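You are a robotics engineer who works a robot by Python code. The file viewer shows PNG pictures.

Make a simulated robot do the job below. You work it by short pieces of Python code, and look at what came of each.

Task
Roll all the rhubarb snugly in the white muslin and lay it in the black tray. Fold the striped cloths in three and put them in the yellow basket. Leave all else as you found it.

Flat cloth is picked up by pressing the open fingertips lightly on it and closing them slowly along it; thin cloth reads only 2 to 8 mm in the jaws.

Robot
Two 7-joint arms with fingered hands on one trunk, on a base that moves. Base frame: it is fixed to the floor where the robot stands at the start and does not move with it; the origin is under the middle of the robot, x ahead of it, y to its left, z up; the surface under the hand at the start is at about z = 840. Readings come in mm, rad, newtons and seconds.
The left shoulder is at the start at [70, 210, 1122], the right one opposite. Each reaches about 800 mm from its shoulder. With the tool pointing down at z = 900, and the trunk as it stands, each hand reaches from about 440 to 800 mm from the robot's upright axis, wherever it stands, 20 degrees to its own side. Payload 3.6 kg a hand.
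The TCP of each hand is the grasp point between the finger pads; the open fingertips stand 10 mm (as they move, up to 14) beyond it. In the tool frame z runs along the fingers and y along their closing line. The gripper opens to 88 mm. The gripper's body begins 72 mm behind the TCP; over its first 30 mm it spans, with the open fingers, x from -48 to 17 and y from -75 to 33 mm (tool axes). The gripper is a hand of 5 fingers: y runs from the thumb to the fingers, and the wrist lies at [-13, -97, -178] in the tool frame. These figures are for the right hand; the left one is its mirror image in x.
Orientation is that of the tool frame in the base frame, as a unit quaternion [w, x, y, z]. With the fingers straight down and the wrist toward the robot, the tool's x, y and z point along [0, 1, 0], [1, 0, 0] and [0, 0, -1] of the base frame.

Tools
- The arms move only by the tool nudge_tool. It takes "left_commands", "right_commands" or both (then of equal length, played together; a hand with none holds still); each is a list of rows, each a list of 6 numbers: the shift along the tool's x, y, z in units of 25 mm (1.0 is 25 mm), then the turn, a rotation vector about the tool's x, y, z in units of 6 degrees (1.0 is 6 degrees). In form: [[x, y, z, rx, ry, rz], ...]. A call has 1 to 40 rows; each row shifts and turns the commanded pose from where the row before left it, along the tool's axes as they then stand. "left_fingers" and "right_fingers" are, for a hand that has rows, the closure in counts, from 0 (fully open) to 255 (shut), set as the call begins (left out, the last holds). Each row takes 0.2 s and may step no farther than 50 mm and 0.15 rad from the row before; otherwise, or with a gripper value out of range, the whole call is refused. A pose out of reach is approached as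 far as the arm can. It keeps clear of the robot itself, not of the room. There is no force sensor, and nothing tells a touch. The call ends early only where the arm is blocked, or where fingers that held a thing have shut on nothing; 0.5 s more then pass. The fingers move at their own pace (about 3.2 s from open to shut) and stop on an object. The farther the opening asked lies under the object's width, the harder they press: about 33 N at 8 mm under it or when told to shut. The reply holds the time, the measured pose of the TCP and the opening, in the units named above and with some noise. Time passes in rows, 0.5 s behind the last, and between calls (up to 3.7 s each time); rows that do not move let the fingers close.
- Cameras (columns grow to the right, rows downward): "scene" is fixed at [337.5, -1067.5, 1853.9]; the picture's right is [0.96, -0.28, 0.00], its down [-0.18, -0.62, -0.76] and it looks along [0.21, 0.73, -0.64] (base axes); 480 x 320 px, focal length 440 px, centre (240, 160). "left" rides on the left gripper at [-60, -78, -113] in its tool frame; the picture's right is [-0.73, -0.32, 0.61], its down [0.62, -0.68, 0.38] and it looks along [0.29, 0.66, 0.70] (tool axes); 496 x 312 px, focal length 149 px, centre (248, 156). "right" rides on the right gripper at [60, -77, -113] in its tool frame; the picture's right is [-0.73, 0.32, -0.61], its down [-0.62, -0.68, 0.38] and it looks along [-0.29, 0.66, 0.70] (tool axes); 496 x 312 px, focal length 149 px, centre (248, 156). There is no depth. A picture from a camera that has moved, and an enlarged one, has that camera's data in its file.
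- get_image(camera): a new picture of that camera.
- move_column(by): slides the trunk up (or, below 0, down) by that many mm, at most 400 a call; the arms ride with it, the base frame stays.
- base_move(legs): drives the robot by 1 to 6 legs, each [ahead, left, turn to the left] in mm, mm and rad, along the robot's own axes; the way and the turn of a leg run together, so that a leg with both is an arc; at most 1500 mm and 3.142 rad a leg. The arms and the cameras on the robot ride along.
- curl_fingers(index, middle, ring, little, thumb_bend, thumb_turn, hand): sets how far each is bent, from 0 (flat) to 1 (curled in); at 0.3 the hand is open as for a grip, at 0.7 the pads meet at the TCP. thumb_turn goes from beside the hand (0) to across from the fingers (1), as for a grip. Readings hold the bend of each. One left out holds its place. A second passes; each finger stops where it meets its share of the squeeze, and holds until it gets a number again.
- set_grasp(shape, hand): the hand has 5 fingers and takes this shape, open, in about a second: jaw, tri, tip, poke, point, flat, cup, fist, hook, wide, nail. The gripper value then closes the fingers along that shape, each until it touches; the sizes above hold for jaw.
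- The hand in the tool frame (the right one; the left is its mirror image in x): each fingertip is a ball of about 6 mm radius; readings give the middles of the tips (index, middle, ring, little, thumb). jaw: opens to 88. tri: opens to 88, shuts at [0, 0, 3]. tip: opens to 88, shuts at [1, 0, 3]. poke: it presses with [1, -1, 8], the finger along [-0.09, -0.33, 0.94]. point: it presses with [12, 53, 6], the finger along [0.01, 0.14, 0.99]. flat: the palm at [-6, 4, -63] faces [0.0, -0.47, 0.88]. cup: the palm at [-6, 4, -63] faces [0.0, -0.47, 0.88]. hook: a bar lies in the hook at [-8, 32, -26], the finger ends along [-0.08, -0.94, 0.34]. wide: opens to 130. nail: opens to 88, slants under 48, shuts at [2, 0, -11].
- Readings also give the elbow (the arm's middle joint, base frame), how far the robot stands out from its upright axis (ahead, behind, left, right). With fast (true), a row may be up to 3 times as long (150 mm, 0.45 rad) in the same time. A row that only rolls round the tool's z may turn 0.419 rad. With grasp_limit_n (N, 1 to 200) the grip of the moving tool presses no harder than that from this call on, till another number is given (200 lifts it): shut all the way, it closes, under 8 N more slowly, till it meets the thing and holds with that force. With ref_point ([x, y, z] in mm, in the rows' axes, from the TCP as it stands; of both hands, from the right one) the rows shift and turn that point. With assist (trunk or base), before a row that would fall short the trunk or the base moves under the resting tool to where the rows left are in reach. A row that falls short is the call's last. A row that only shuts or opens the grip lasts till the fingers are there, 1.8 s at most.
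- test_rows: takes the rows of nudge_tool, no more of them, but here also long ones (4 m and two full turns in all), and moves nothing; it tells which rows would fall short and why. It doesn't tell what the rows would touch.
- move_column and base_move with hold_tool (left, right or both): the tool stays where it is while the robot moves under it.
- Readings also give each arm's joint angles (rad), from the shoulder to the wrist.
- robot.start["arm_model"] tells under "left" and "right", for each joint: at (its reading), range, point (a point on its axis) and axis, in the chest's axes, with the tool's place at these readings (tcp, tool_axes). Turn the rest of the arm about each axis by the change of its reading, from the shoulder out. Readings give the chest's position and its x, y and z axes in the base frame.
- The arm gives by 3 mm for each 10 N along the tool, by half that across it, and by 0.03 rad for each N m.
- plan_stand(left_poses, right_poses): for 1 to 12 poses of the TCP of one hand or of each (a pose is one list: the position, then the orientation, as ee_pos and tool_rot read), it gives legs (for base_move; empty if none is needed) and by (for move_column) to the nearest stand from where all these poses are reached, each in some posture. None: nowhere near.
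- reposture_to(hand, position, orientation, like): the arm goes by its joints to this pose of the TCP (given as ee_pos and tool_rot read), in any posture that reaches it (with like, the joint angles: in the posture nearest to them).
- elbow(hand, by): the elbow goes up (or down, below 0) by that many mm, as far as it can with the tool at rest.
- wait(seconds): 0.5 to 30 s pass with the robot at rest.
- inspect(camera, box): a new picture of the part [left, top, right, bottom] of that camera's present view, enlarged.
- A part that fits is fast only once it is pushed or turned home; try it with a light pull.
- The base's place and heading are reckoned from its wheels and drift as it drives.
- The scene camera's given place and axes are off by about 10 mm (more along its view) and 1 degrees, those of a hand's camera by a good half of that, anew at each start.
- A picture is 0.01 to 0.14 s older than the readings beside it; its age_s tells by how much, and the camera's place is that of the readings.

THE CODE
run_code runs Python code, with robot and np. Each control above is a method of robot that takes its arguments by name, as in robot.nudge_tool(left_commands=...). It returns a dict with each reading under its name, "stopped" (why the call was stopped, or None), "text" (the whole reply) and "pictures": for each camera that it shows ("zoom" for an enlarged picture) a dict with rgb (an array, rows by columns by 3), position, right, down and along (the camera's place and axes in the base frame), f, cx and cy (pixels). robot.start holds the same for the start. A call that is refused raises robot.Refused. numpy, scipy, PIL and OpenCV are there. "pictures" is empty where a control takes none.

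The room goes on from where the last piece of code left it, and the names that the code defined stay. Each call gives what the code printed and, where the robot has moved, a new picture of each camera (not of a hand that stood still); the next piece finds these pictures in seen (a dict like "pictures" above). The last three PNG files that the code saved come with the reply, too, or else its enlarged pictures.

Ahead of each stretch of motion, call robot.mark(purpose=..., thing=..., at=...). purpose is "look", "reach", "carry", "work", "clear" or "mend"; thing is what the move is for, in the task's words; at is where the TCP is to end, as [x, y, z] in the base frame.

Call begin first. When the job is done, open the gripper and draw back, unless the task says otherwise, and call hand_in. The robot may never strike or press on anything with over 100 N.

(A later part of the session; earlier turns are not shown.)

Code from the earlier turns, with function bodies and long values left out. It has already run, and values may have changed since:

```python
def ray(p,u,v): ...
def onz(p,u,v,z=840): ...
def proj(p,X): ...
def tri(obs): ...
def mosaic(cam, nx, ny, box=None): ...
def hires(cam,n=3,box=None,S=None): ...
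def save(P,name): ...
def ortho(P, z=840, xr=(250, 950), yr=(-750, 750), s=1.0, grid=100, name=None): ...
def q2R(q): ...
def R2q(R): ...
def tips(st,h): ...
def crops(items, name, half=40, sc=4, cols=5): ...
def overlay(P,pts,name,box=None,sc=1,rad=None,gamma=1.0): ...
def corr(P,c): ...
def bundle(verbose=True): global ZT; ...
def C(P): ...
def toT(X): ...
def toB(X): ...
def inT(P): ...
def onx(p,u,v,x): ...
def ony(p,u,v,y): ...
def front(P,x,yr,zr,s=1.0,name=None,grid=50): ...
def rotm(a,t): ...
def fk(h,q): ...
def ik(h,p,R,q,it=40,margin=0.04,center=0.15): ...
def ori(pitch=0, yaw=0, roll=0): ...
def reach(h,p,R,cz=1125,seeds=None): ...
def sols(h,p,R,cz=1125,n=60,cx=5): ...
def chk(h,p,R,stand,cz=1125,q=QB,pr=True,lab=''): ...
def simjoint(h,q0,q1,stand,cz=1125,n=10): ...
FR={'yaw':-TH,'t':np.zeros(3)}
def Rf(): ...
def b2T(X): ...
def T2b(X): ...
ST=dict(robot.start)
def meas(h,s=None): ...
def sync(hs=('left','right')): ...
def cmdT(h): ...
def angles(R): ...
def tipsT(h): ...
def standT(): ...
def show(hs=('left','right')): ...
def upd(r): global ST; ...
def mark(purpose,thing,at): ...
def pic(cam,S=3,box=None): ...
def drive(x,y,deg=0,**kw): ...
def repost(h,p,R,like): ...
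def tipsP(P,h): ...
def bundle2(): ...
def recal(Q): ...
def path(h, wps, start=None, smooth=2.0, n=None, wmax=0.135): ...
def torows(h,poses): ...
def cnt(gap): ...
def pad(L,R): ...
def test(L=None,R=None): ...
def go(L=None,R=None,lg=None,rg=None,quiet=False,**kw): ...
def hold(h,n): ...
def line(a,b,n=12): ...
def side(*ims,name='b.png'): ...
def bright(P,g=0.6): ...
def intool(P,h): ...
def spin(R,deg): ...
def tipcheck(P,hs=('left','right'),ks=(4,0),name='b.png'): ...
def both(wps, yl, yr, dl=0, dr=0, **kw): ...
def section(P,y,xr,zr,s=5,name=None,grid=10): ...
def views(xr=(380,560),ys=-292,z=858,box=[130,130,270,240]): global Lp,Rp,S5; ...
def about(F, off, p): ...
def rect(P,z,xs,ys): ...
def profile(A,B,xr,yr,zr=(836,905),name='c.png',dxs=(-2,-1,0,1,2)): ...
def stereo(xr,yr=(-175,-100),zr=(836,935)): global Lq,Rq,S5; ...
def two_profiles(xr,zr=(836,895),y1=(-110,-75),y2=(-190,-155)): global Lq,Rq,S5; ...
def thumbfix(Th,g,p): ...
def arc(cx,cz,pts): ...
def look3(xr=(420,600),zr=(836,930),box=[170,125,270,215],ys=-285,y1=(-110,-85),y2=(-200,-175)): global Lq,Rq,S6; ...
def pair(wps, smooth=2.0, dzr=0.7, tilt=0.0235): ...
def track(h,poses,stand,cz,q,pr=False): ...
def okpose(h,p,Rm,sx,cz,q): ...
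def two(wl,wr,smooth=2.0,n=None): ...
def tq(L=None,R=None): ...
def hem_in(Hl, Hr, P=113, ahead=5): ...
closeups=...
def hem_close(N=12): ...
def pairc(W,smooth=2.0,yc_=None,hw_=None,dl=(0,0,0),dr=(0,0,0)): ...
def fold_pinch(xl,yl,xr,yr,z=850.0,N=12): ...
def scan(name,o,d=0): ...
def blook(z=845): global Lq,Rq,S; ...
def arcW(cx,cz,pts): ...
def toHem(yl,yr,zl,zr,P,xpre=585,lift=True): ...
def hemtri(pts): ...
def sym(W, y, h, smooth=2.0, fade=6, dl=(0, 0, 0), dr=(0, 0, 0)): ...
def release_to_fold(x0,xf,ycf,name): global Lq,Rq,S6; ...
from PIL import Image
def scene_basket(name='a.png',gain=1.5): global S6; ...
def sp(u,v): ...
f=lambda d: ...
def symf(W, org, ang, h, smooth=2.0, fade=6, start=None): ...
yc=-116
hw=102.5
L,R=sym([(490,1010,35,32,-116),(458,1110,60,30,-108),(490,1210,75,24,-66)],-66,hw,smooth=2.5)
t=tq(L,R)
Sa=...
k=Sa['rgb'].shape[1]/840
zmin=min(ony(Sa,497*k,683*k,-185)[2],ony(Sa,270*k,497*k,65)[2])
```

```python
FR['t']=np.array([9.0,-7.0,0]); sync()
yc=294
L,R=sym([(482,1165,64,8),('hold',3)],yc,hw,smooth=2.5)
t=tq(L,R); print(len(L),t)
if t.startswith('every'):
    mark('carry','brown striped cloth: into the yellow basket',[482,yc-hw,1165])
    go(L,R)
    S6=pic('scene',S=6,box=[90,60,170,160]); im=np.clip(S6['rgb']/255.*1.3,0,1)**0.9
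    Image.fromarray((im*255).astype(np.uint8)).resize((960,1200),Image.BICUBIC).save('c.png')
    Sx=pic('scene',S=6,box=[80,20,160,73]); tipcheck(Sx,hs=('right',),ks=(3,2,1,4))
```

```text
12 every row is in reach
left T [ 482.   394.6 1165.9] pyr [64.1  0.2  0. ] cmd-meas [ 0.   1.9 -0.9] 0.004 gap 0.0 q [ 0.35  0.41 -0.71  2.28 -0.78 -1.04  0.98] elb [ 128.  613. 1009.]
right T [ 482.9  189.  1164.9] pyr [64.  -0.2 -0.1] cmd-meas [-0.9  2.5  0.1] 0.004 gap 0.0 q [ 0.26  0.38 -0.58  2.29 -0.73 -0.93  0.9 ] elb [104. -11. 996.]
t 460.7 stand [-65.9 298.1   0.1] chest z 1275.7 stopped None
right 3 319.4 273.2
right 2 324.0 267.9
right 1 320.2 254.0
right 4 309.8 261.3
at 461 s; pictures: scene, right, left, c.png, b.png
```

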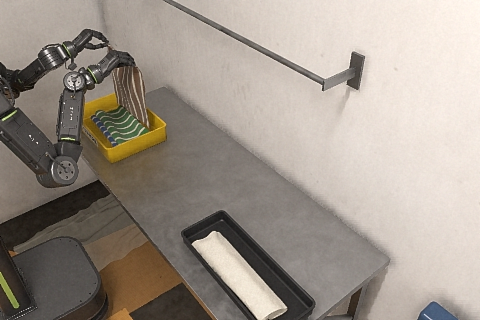

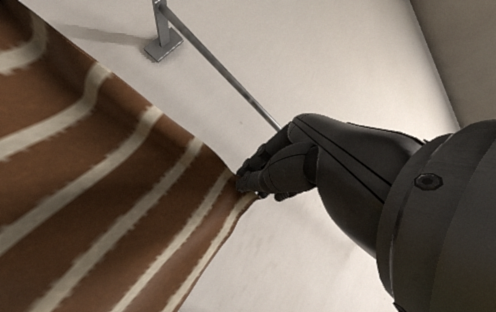

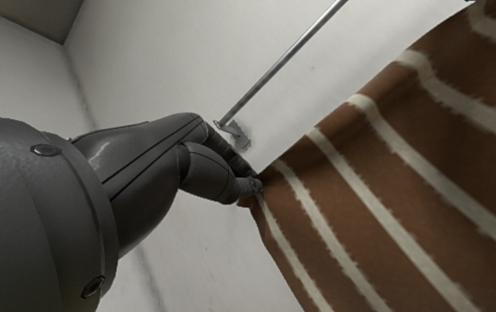

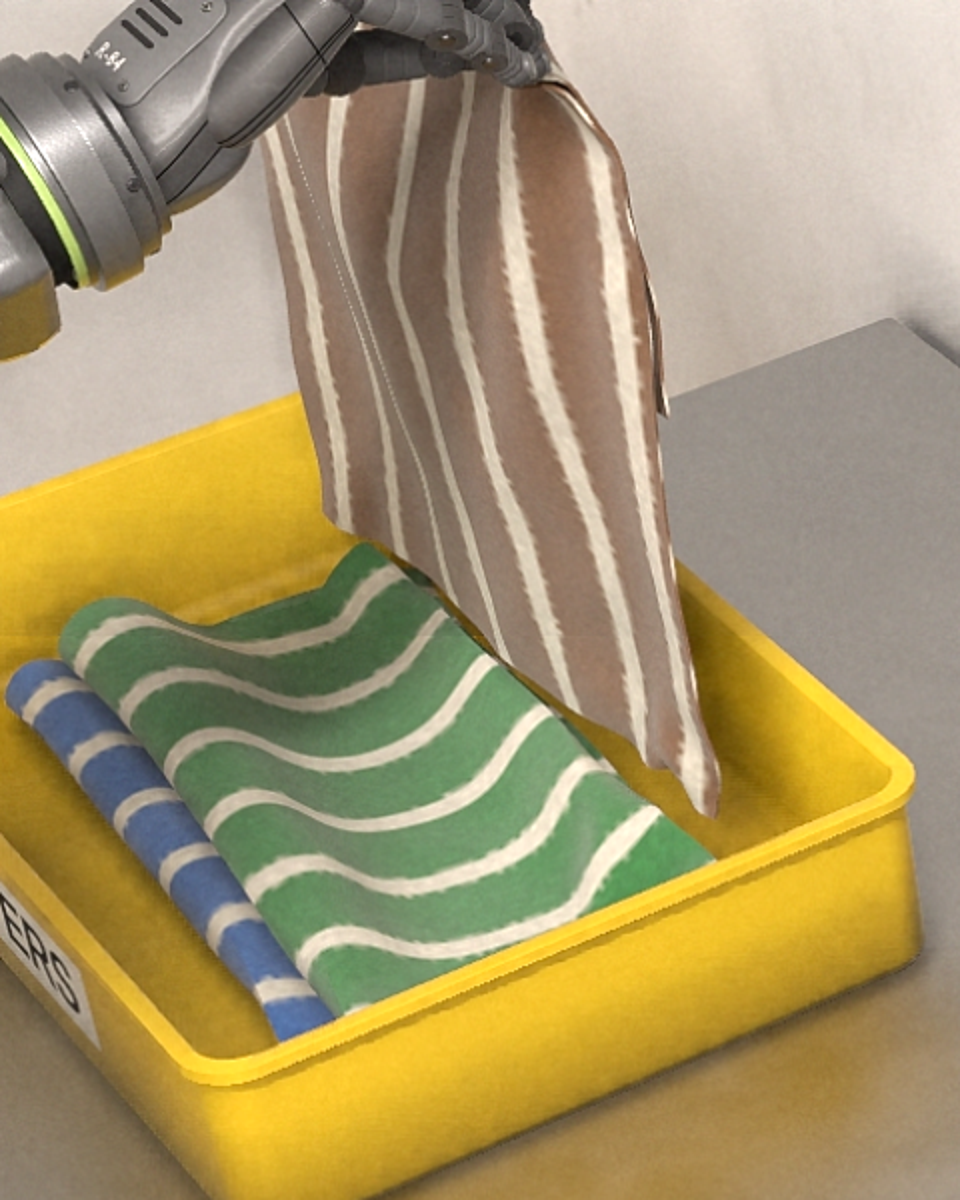

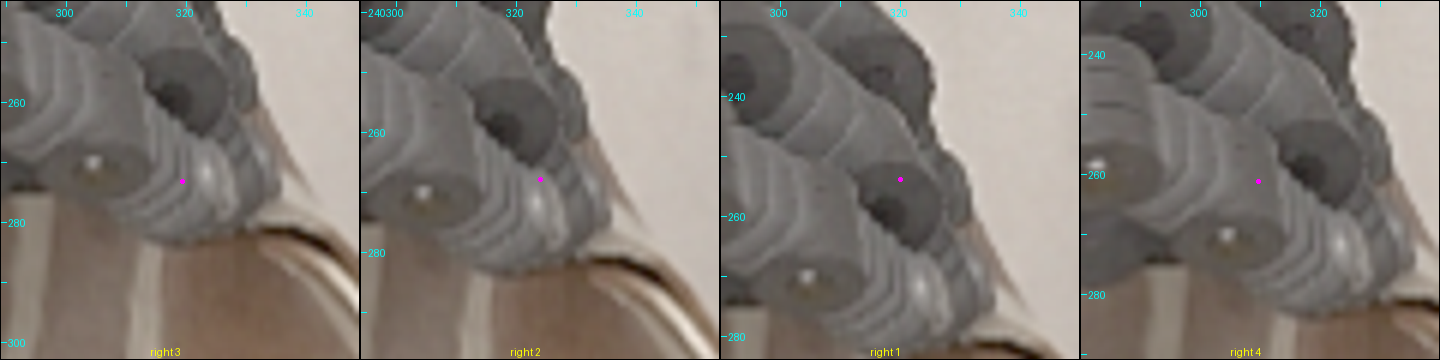

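```python
k=S6['rgb'].shape[1]/960
for y in (155,165,175): print('hem R',ony(S6,712*k,818*k,y).round(),'flap R',ony(S6,665*k,415*k,y).round())
for y in (405,415,425): print('hem L',ony(S6,323*k,515*k,y).round())
for z in (885,895): print(z,[onz(S6,u*k,v*k,z).round()[:2].tolist() for u,v in [(323,515),(345,532),(402,560),(445,600),(505,655),(572,708),(645,760),(705,810),(712,818)]])
print('green ridge',[onz(S6,u*k,v*k,872).round()[:2].tolist() for u,v in [(365,545),(400,570),(440,615),(490,660),(540,710),(595,762),(650,810)]])
```

```text
hem R [493. 155. 901.] flap R [ 500.  155. 1045.]
hem R [497. 165. 894.] flap R [ 505.  165. 1039.]
hem R [502. 175. 886.] flap R [ 509.  175. 1032.]
hem L [481. 405. 896.]
hem L [485. 415. 889.]
hem L [488. 425. 883.]
885 [[487.0, 422.0], [488.0, 407.0], [495.0, 378.0], [495.0, 346.0], [495.0, 303.0], [498.0, 261.0], [502.0, 219.0], [503.0, 182.0], [503.0, 177.0]]
895 [[481.0, 406.0], [482.0, 391.0], [489.0, 363.0], [489.0, 331.0], [489.0, 289.0], [492.0, 247.0], [496.0, 206.0], [497.0, 169.0], [497.0, 164.0]]
green ridge [[497.0, 415.0], [499.0, 393.0], [497.0, 359.0], [497.0, 323.0], [496.0, 285.0], [496.0, 247.0], [497.0, 211.0]]
at 461 s; pictures: none, as the robot has not moved
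```

```python
yc=296
L,R=sym([(496,1152,60,7),(494,1136,56,8),(470,1110,50,14),(392,1024,26,18)],yc,hw,smooth=2.0)
t=tq(L,R); print(len(L),t)
if t.startswith('every'):
    mark('work','brown striped cloth: lay the bottom third in the basket',[392,yc-hw,1024])
    go(L,R)
    scene_basket('c.png',gain=1.3)
    Lq=pic('left',S=3); Rq=pic('right',S=3)
    side(Image.fromarray(Lq['rgb']).resize((744,468)),Image.fromarray(Rq['rgb']).resize((744,468)),name='b.png')
    ortho(S6,872,(330,560),(130,470),s=3,grid=20,name='a.png')
```

```text
16 every row is in reach
left T [ 391.7  396.7 1025.7] pyr [26.  -0.1  0.2] cmd-meas [ 0.3  1.8 -1.7] 0.004 gap 0.0 q [ 0.    0.2  -0.55  2.42 -0.41 -1.37  0.51] elb [ 33. 553. 968.]
right T [ 392.9  191.1 1024.7] pyr [25.9 -0.3 -0.1] cmd-meas [-0.9  2.4 -0.7] 0.005 gap 0.0 q [ 0.    0.26 -0.51  2.43 -0.36 -1.35  0.54] elb [ 31.  23. 971.]
t 464.4 stand [-65.9 298.1   0.1] chest z 1275.6 stopped None
at 465 s; pictures: scene, right, left, c.png, b.png, a.png
```

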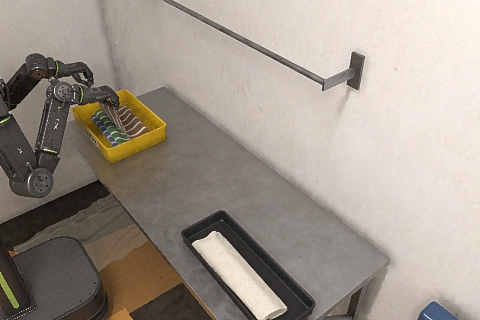

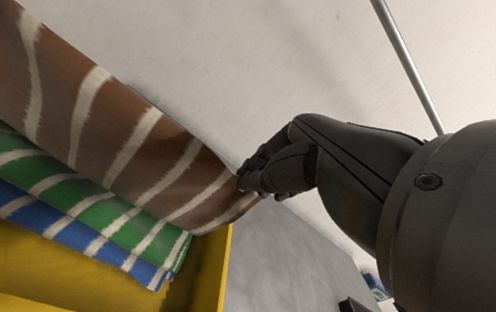

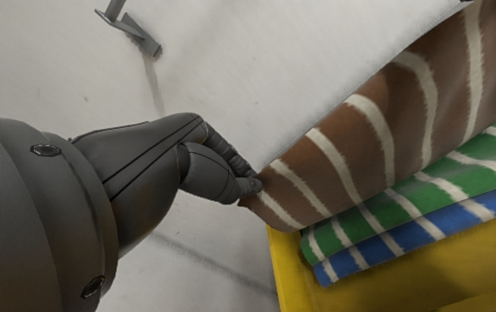

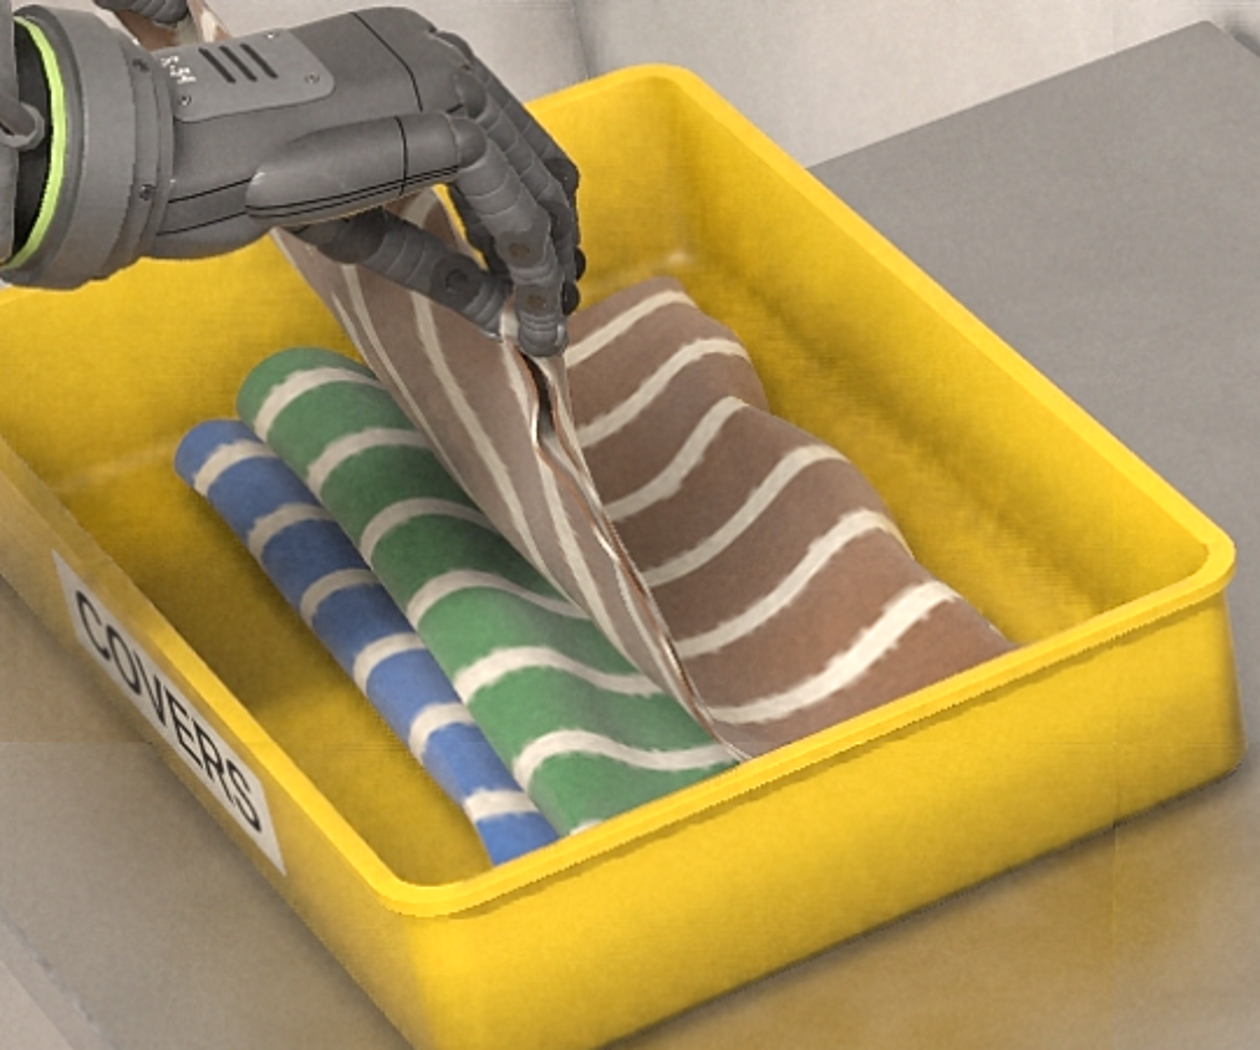

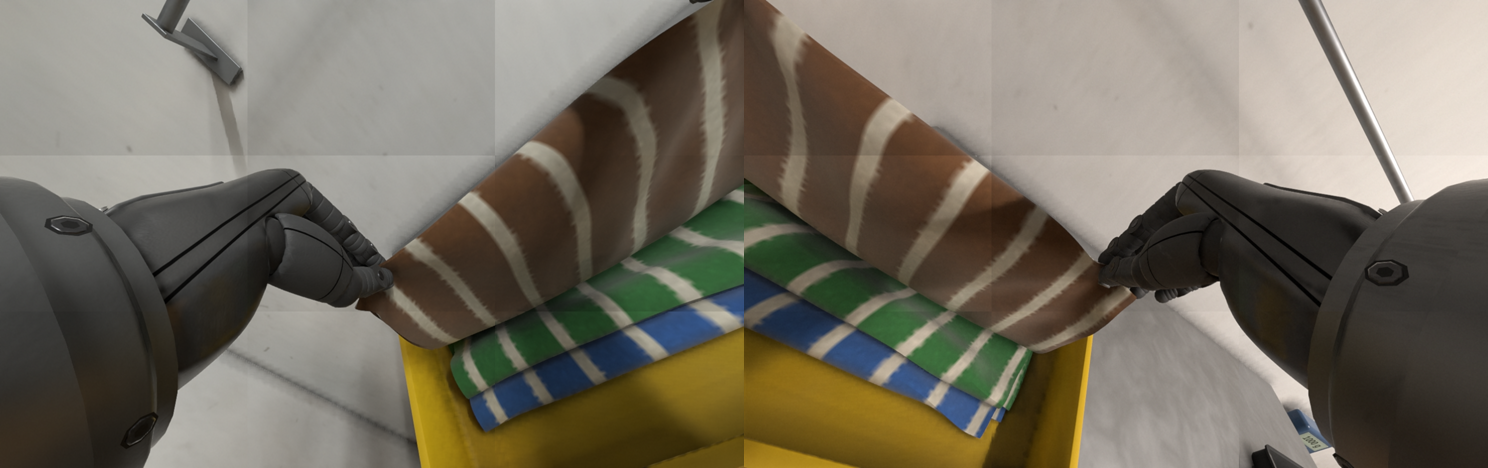

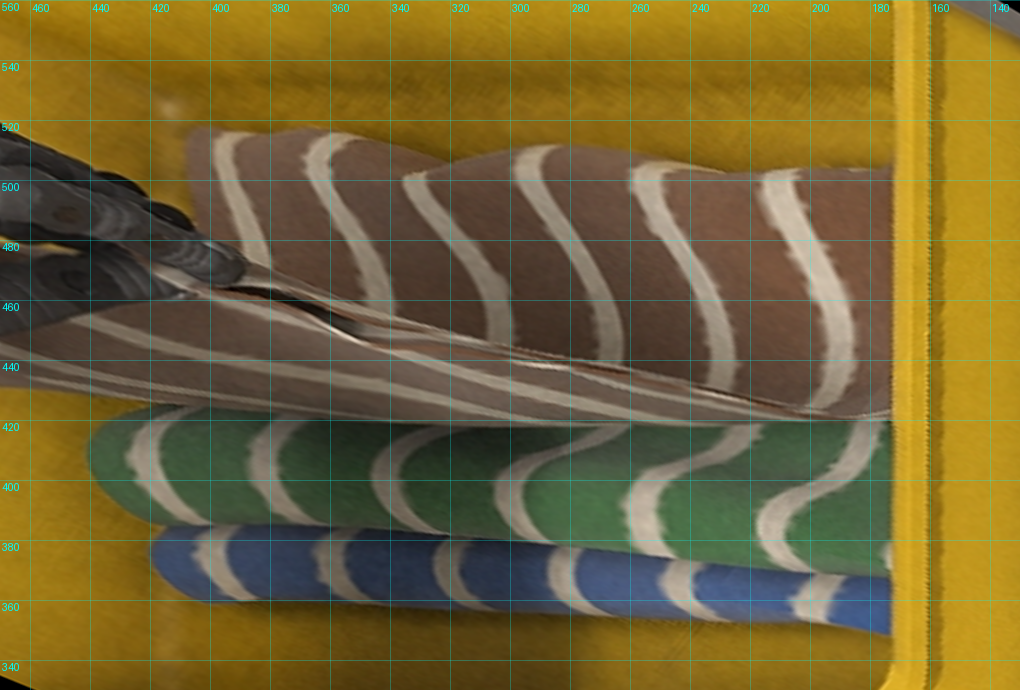

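```python
for P0 in (14,17,20):
    W=[(376,1004,P0,10),('hold',2),(381,987,P0,6),(406,980,P0-2,12),(435,967,10,15),(450,956,8,14)]
    L,R=sym(W,yc,hw,smooth=1.2)
    t=tq(L,R); print(P0,len(L),t[:200])
    if t.startswith('every'): break
if t.startswith('every'):
    mark('work','brown striped cloth: second fold',[450,yc-hw,956])
    go(L,R)
    scene_basket('c.png',gain=1.3)
    Lq=pic('left',S=3); Rq=pic('right',S=3)
    side(Image.fromarray(Lq['rgb']).resize((744,468)),Image.fromarray(Rq['rgb']).resize((744,468)),name='b.png')
    side(Image.fromarray(ortho(Lq,880,(290,560),(100,470),s=1.9,grid=20)),Image.fromarray(ortho(Rq,880,(290,560),(100,470),s=1.9,grid=20)),name='a.png')
```

```text
14 15 left hand would fall short: row 4 (row 4: the arm would meet the robot's body; short by 3.0 mm and 0.035 rad; another posture of the arm reaches the last pose; with assist the robot looks for a place 
17 15 every row is in reach
left T [449.1 395.9 957.8] pyr [ 8.  -0.1 -0.1] cmd-meas [ 0.9  2.6 -1.8] 0.003 gap 0.0 q [ 0.11 -0.14 -0.25  2.06 -0.27 -1.41  0.15] elb [ 69. 456. 974.]
right T [450.4 191.9 956.5] pyr [8.  0.1 0.2] cmd-meas [-0.4  1.6 -0.5] 0.005 gap 0.0 q [ 0.11 -0.1  -0.23  2.06 -0.22 -1.4   0.15] elb [ 68. 124. 972.]
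t 468.1 stand [-65.9 298.    0.1] chest z 1275.6 stopped None
at 469 s; pictures: scene, right, left, c.png, b.png, a.png
```

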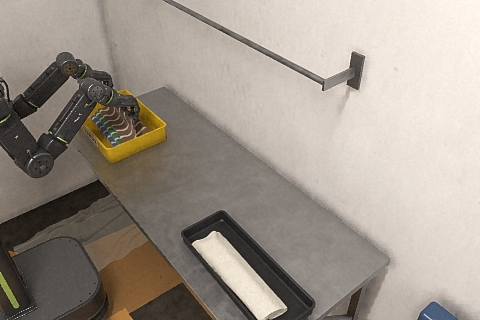

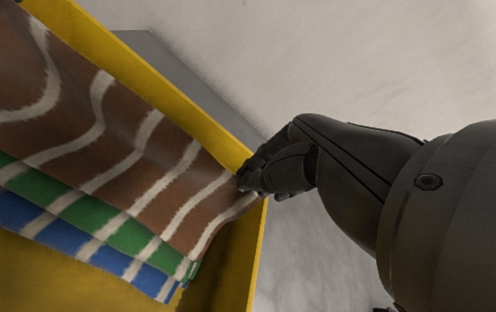

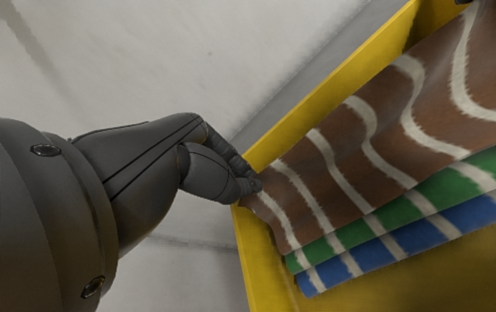

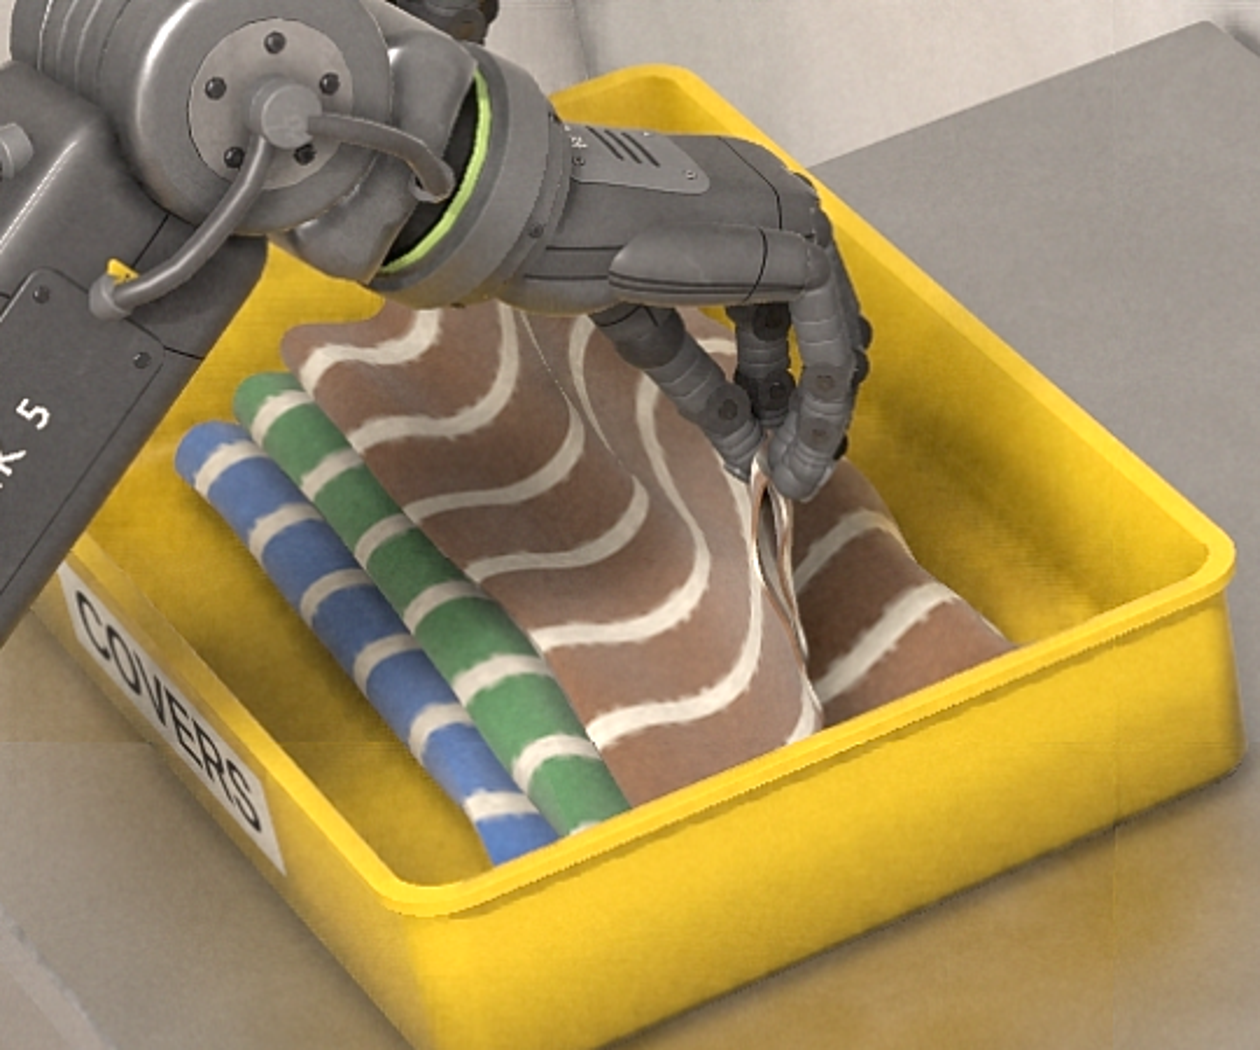

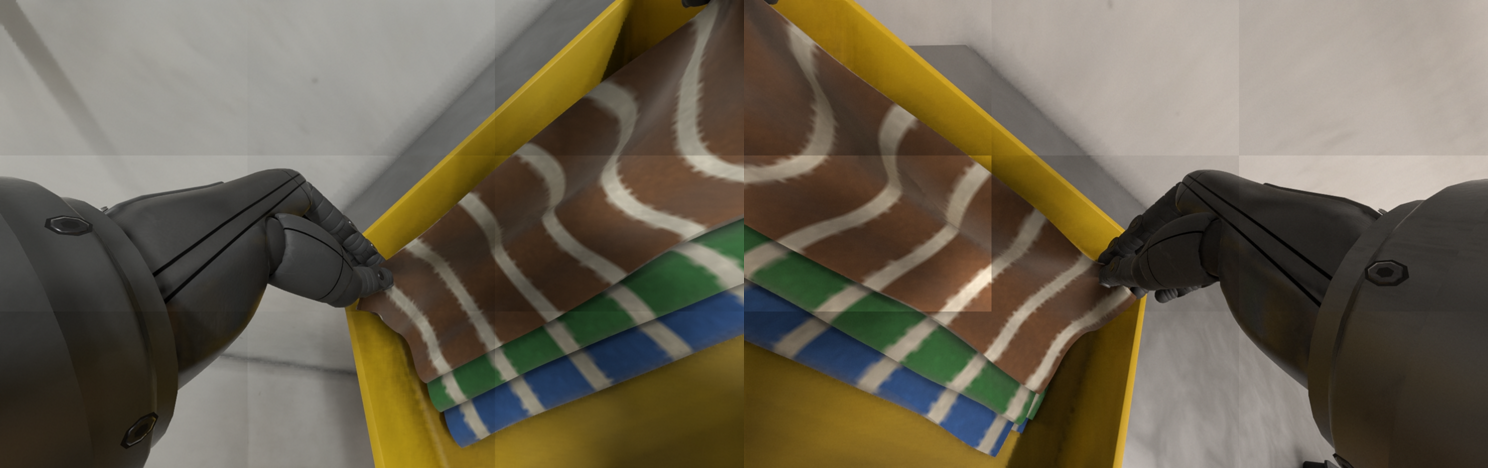

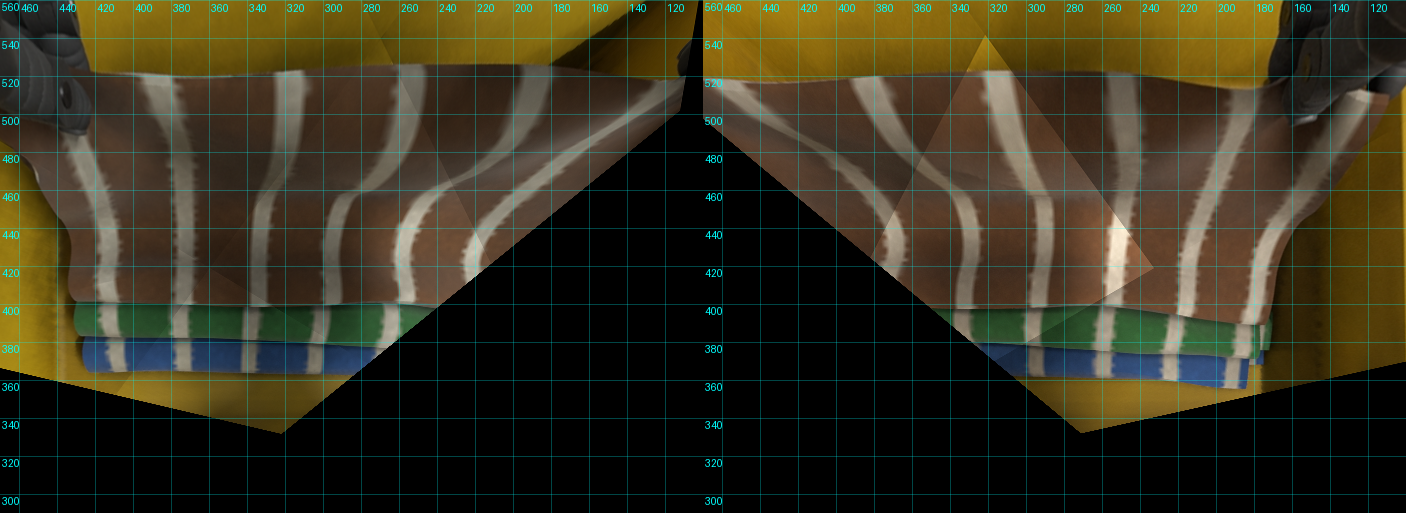

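```python
for pe in (-6,-4,-2,0):
    W=[(474,940,5,15),(497,915,pe+3,13),(507,897,pe,9)]
    L,R=sym(W,yc,hw,smooth=1.2,fade=1)
    t=tq(L,R); print(pe,len(L),t[:150])
    if t.startswith('every'): break
if t.startswith('every'):
    mark('work','brown striped cloth: lay the top third',[507,yc-hw,897])
    go(L,R)
    scene_basket('c.png',gain=1.3)
    Lq=pic('left',S=3); Rq=pic('right',S=3)
    side(Image.fromarray(ortho(Lq,880,(290,560),(100,470),s=1.9,grid=20)),Image.fromarray(ortho(Rq,880,(290,560),(100,470),s=1.9,grid=20)),name='a.png')
    profile(Lq,Rq,(395,535),(270,325),(838,915),name='b.png',dxs=(-1,0,1))
```

```text
-6 9 left hand would fall short: row 4, 5, 6 (row 4: the arm would meet the robot's body; short by 4.0 mm and 0.017 rad; another posture of the arm reaches
-4 9 every row is in reach
left T [506.6 396.2 898.1] pyr [-4.2  0.  -0.1] cmd-meas [ 0.4  2.3 -1.1] 0.004 gap 0.0 q [ 0.37 -0.04 -0.28  1.61 -0.1  -1.42  0.28] elb [144. 487. 997.]
right T [507.7 191.3 897. ] pyr [-3.8  0.3  0.2] cmd-meas [-0.7  2.2 -0. ] 0.008 gap 0.0 q [ 0.38  0.03 -0.3   1.62 -0.03 -1.4   0.31] elb [144.  87. 997.]
t 471.6 stand [-65.9 298.1   0.1] chest z 1276.0 stopped None
max corr 0.9608865
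at 472 s; pictures: scene, right, left, c.png, a.png, b.png
```

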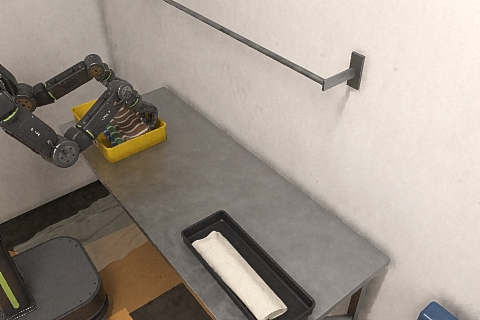

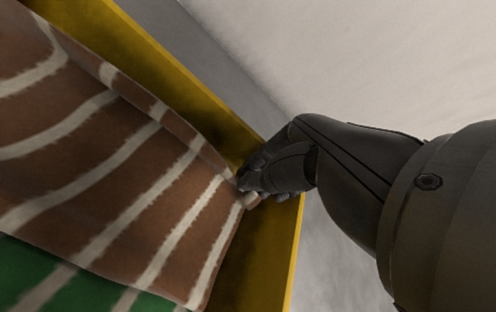

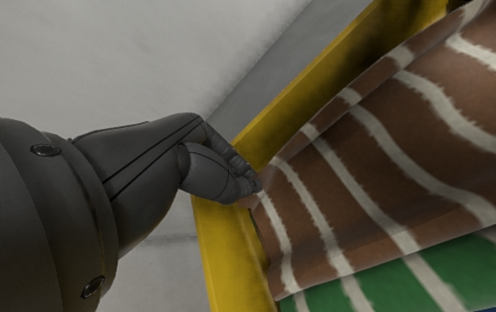

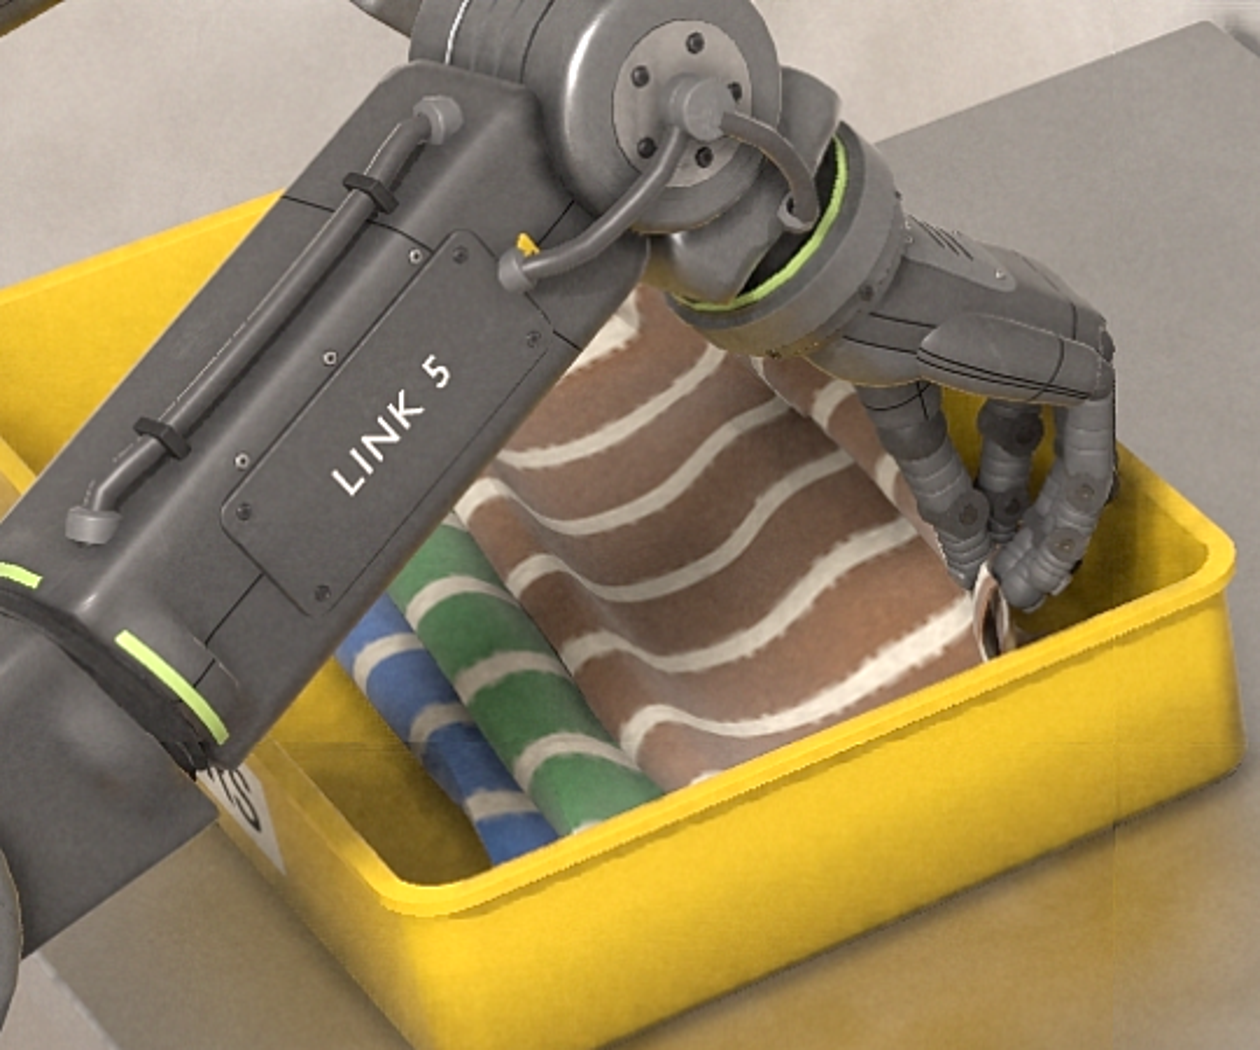

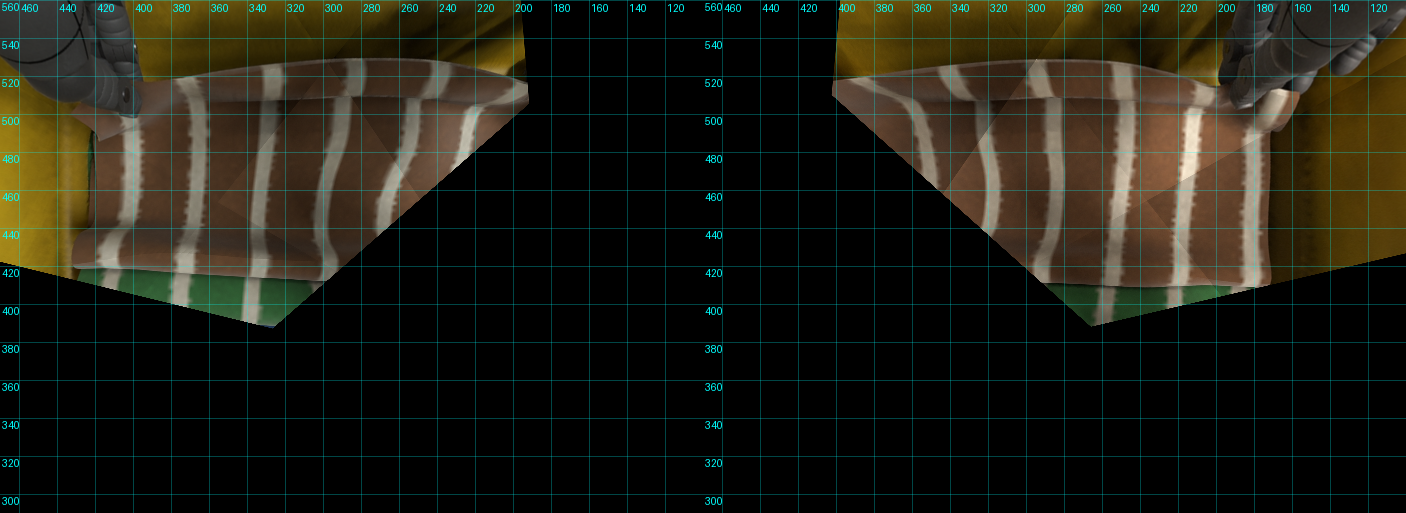

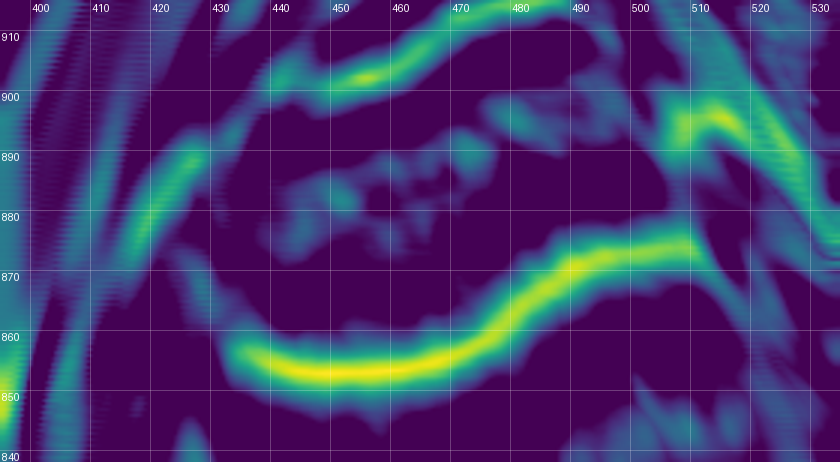

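```python
L,R=sym([(490,925,4,16),(440,985,16,24),(424,1045,34,26),(446,1114,50,20)],yc,hw,smooth=2.0,fade=1)
t=tq(L,R); print(len(L),t[:200])
if t.startswith('every'):
    mark('mend','brown striped cloth: even out the thirds',[446,yc-hw,1114])
    go(L,R)
    scene_basket('c.png',gain=1.3)
    ortho(S6,872,(330,560),(130,470),s=3,grid=20,name='a.png')
    section(S6,168,(400,560),(840,1130),s=4,name='b.png',grid=20)
```

```text
14 every row is in reach
left T [ 446.2  396.4 1115.8] pyr [49.8  0.2 -0.4] cmd-meas [-0.2  2.1 -1.8] 0.008 gap 0.0 q [ 0.1   0.19 -0.53  2.38 -0.59 -1.06  0.59] elb [ 62. 550. 971.]
right T [ 446.6  191.  1114.2] pyr [49.8  0.1  0.1] cmd-meas [-0.6  2.5 -0.2] 0.004 gap 0.0 q [ 0.12  0.29 -0.52  2.4  -0.55 -1.06  0.66] elb [ 65.  13. 978.]
t 475.7 stand [-65.9 298.1   0.1] chest z 1275.5 stopped None
at 476 s; pictures: scene, right, left, c.png, a.png, b.png
```

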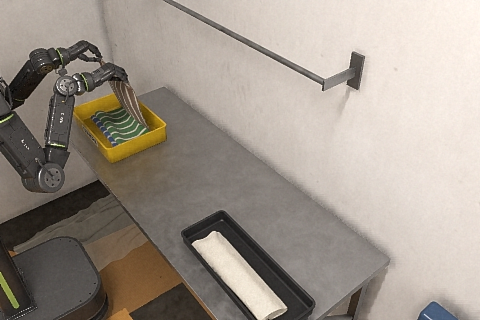

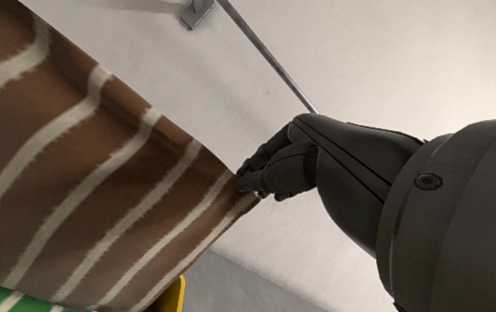

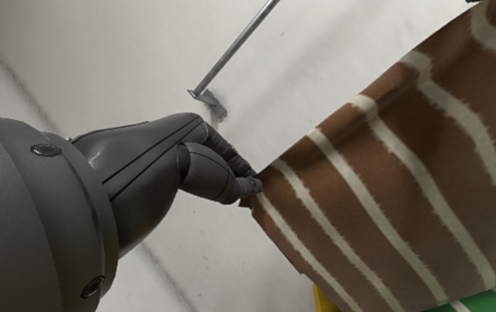

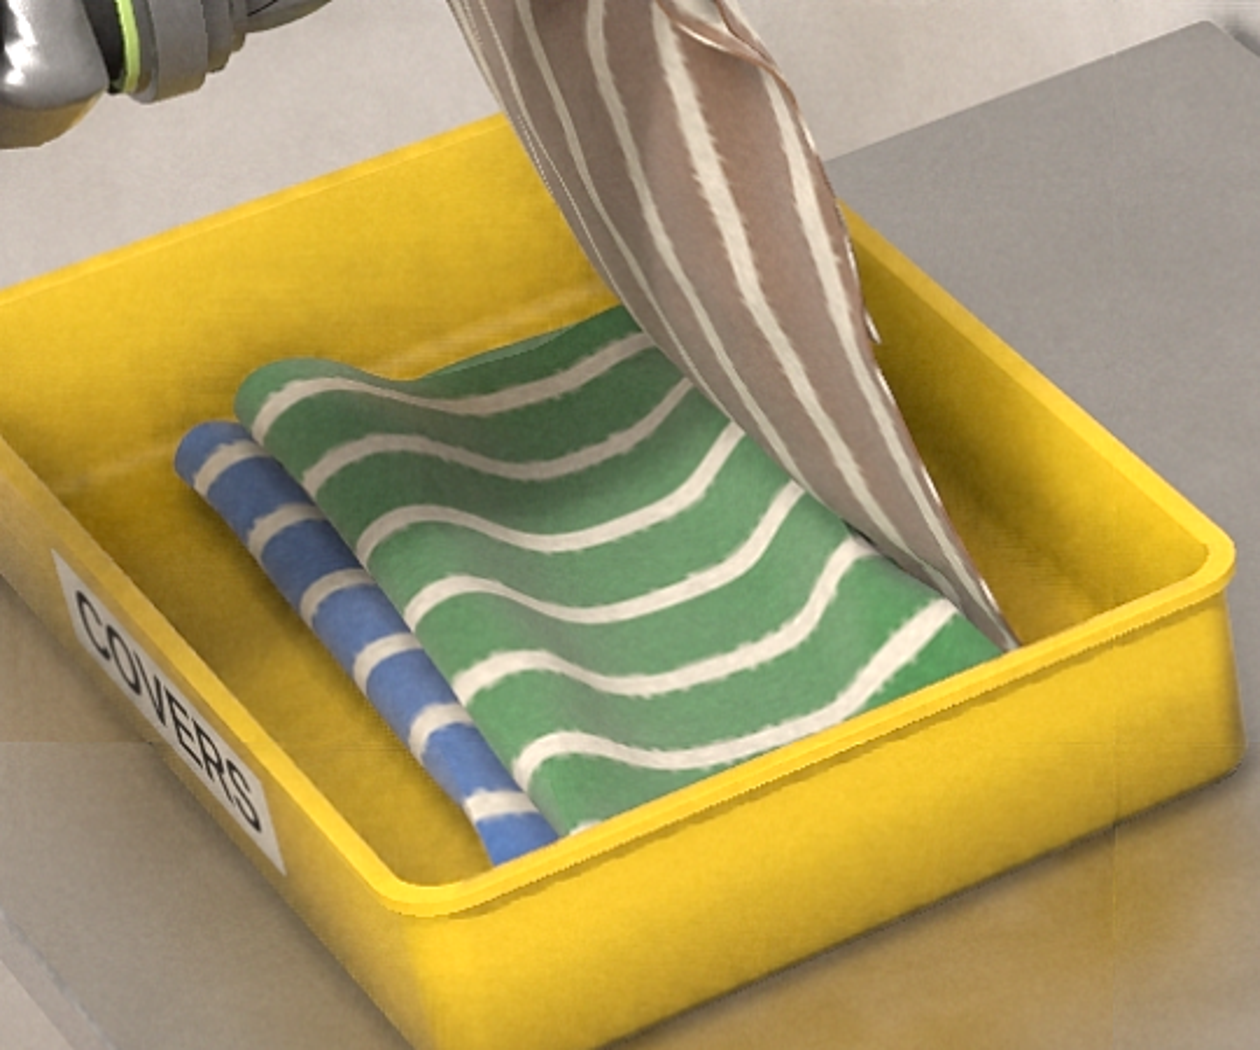

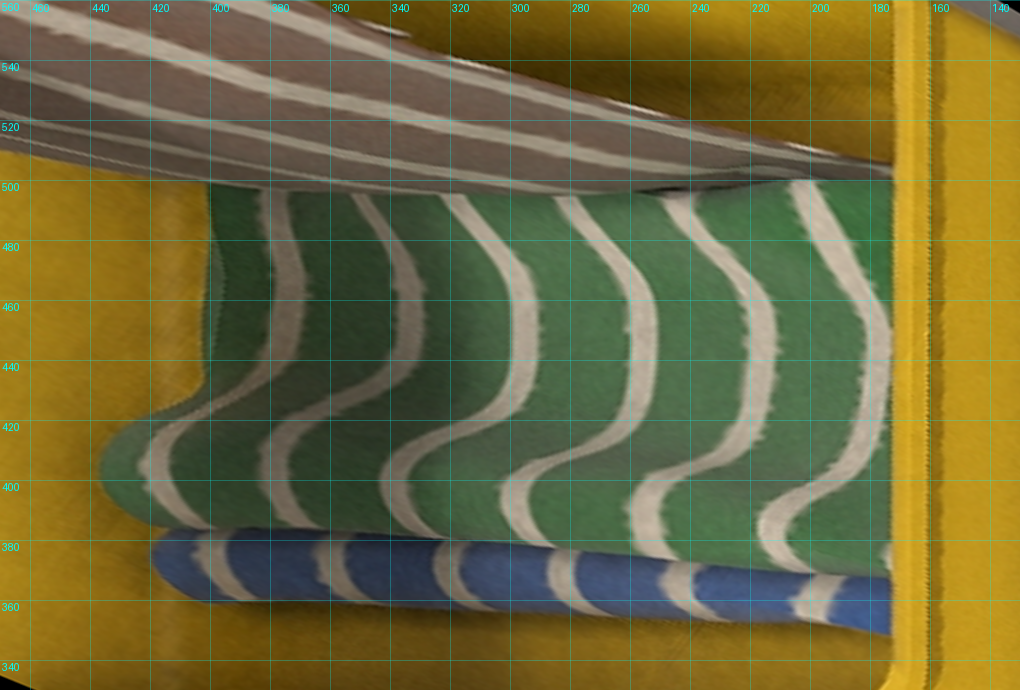

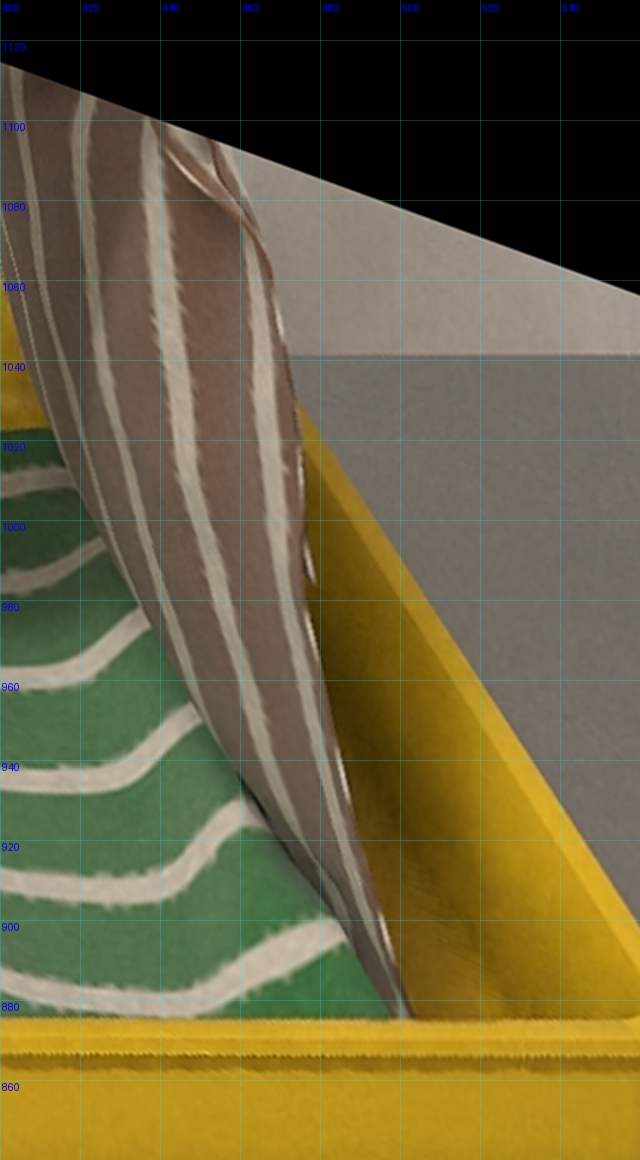

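```python
L,R=sym([(454,1137,52,7)],yc,hw,smooth=1.5,fade=1)
t=tq(L,R); print(len(L),t[:200])
if t.startswith('every'):
    mark('mend','brown striped cloth: even out the thirds',[454,yc-hw,1137])
    go(L,R)
    S6=pic('scene',S=6,box=[105,95,165,148]); im=np.clip(S6['rgb']/255.*1.4,0,1)**0.85
    Image.fromarray((im*255).astype(np.uint8)).resize((1200,1060),Image.BICUBIC).save('c.png')
    ortho(S6,872,(440,560),(150,450),s=4,grid=20,name='a.png')
```

```text
5 every row is in reach
left T [ 454.   396.4 1137.8] pyr [51.7  0.3  0.1] cmd-meas [-0.   2.1 -0.8] 0.007 gap 0.0 q [ 0.18  0.22 -0.55  2.38 -0.58 -1.11  0.6 ] elb [ 87. 558. 979.]
right T [ 454.8  191.  1138.1] pyr [51.8 -0.  -0. ] cmd-meas [-0.8  2.5 -1.1] 0.004 gap 0.0 q [ 0.18  0.28 -0.52  2.4  -0.52 -1.09  0.63] elb [ 84.  17. 982.]
t 477.6 stand [-65.9 298.1   0.1] chest z 1275.8 stopped None
at 478 s; pictures: scene, right, left, c.png, a.png
```

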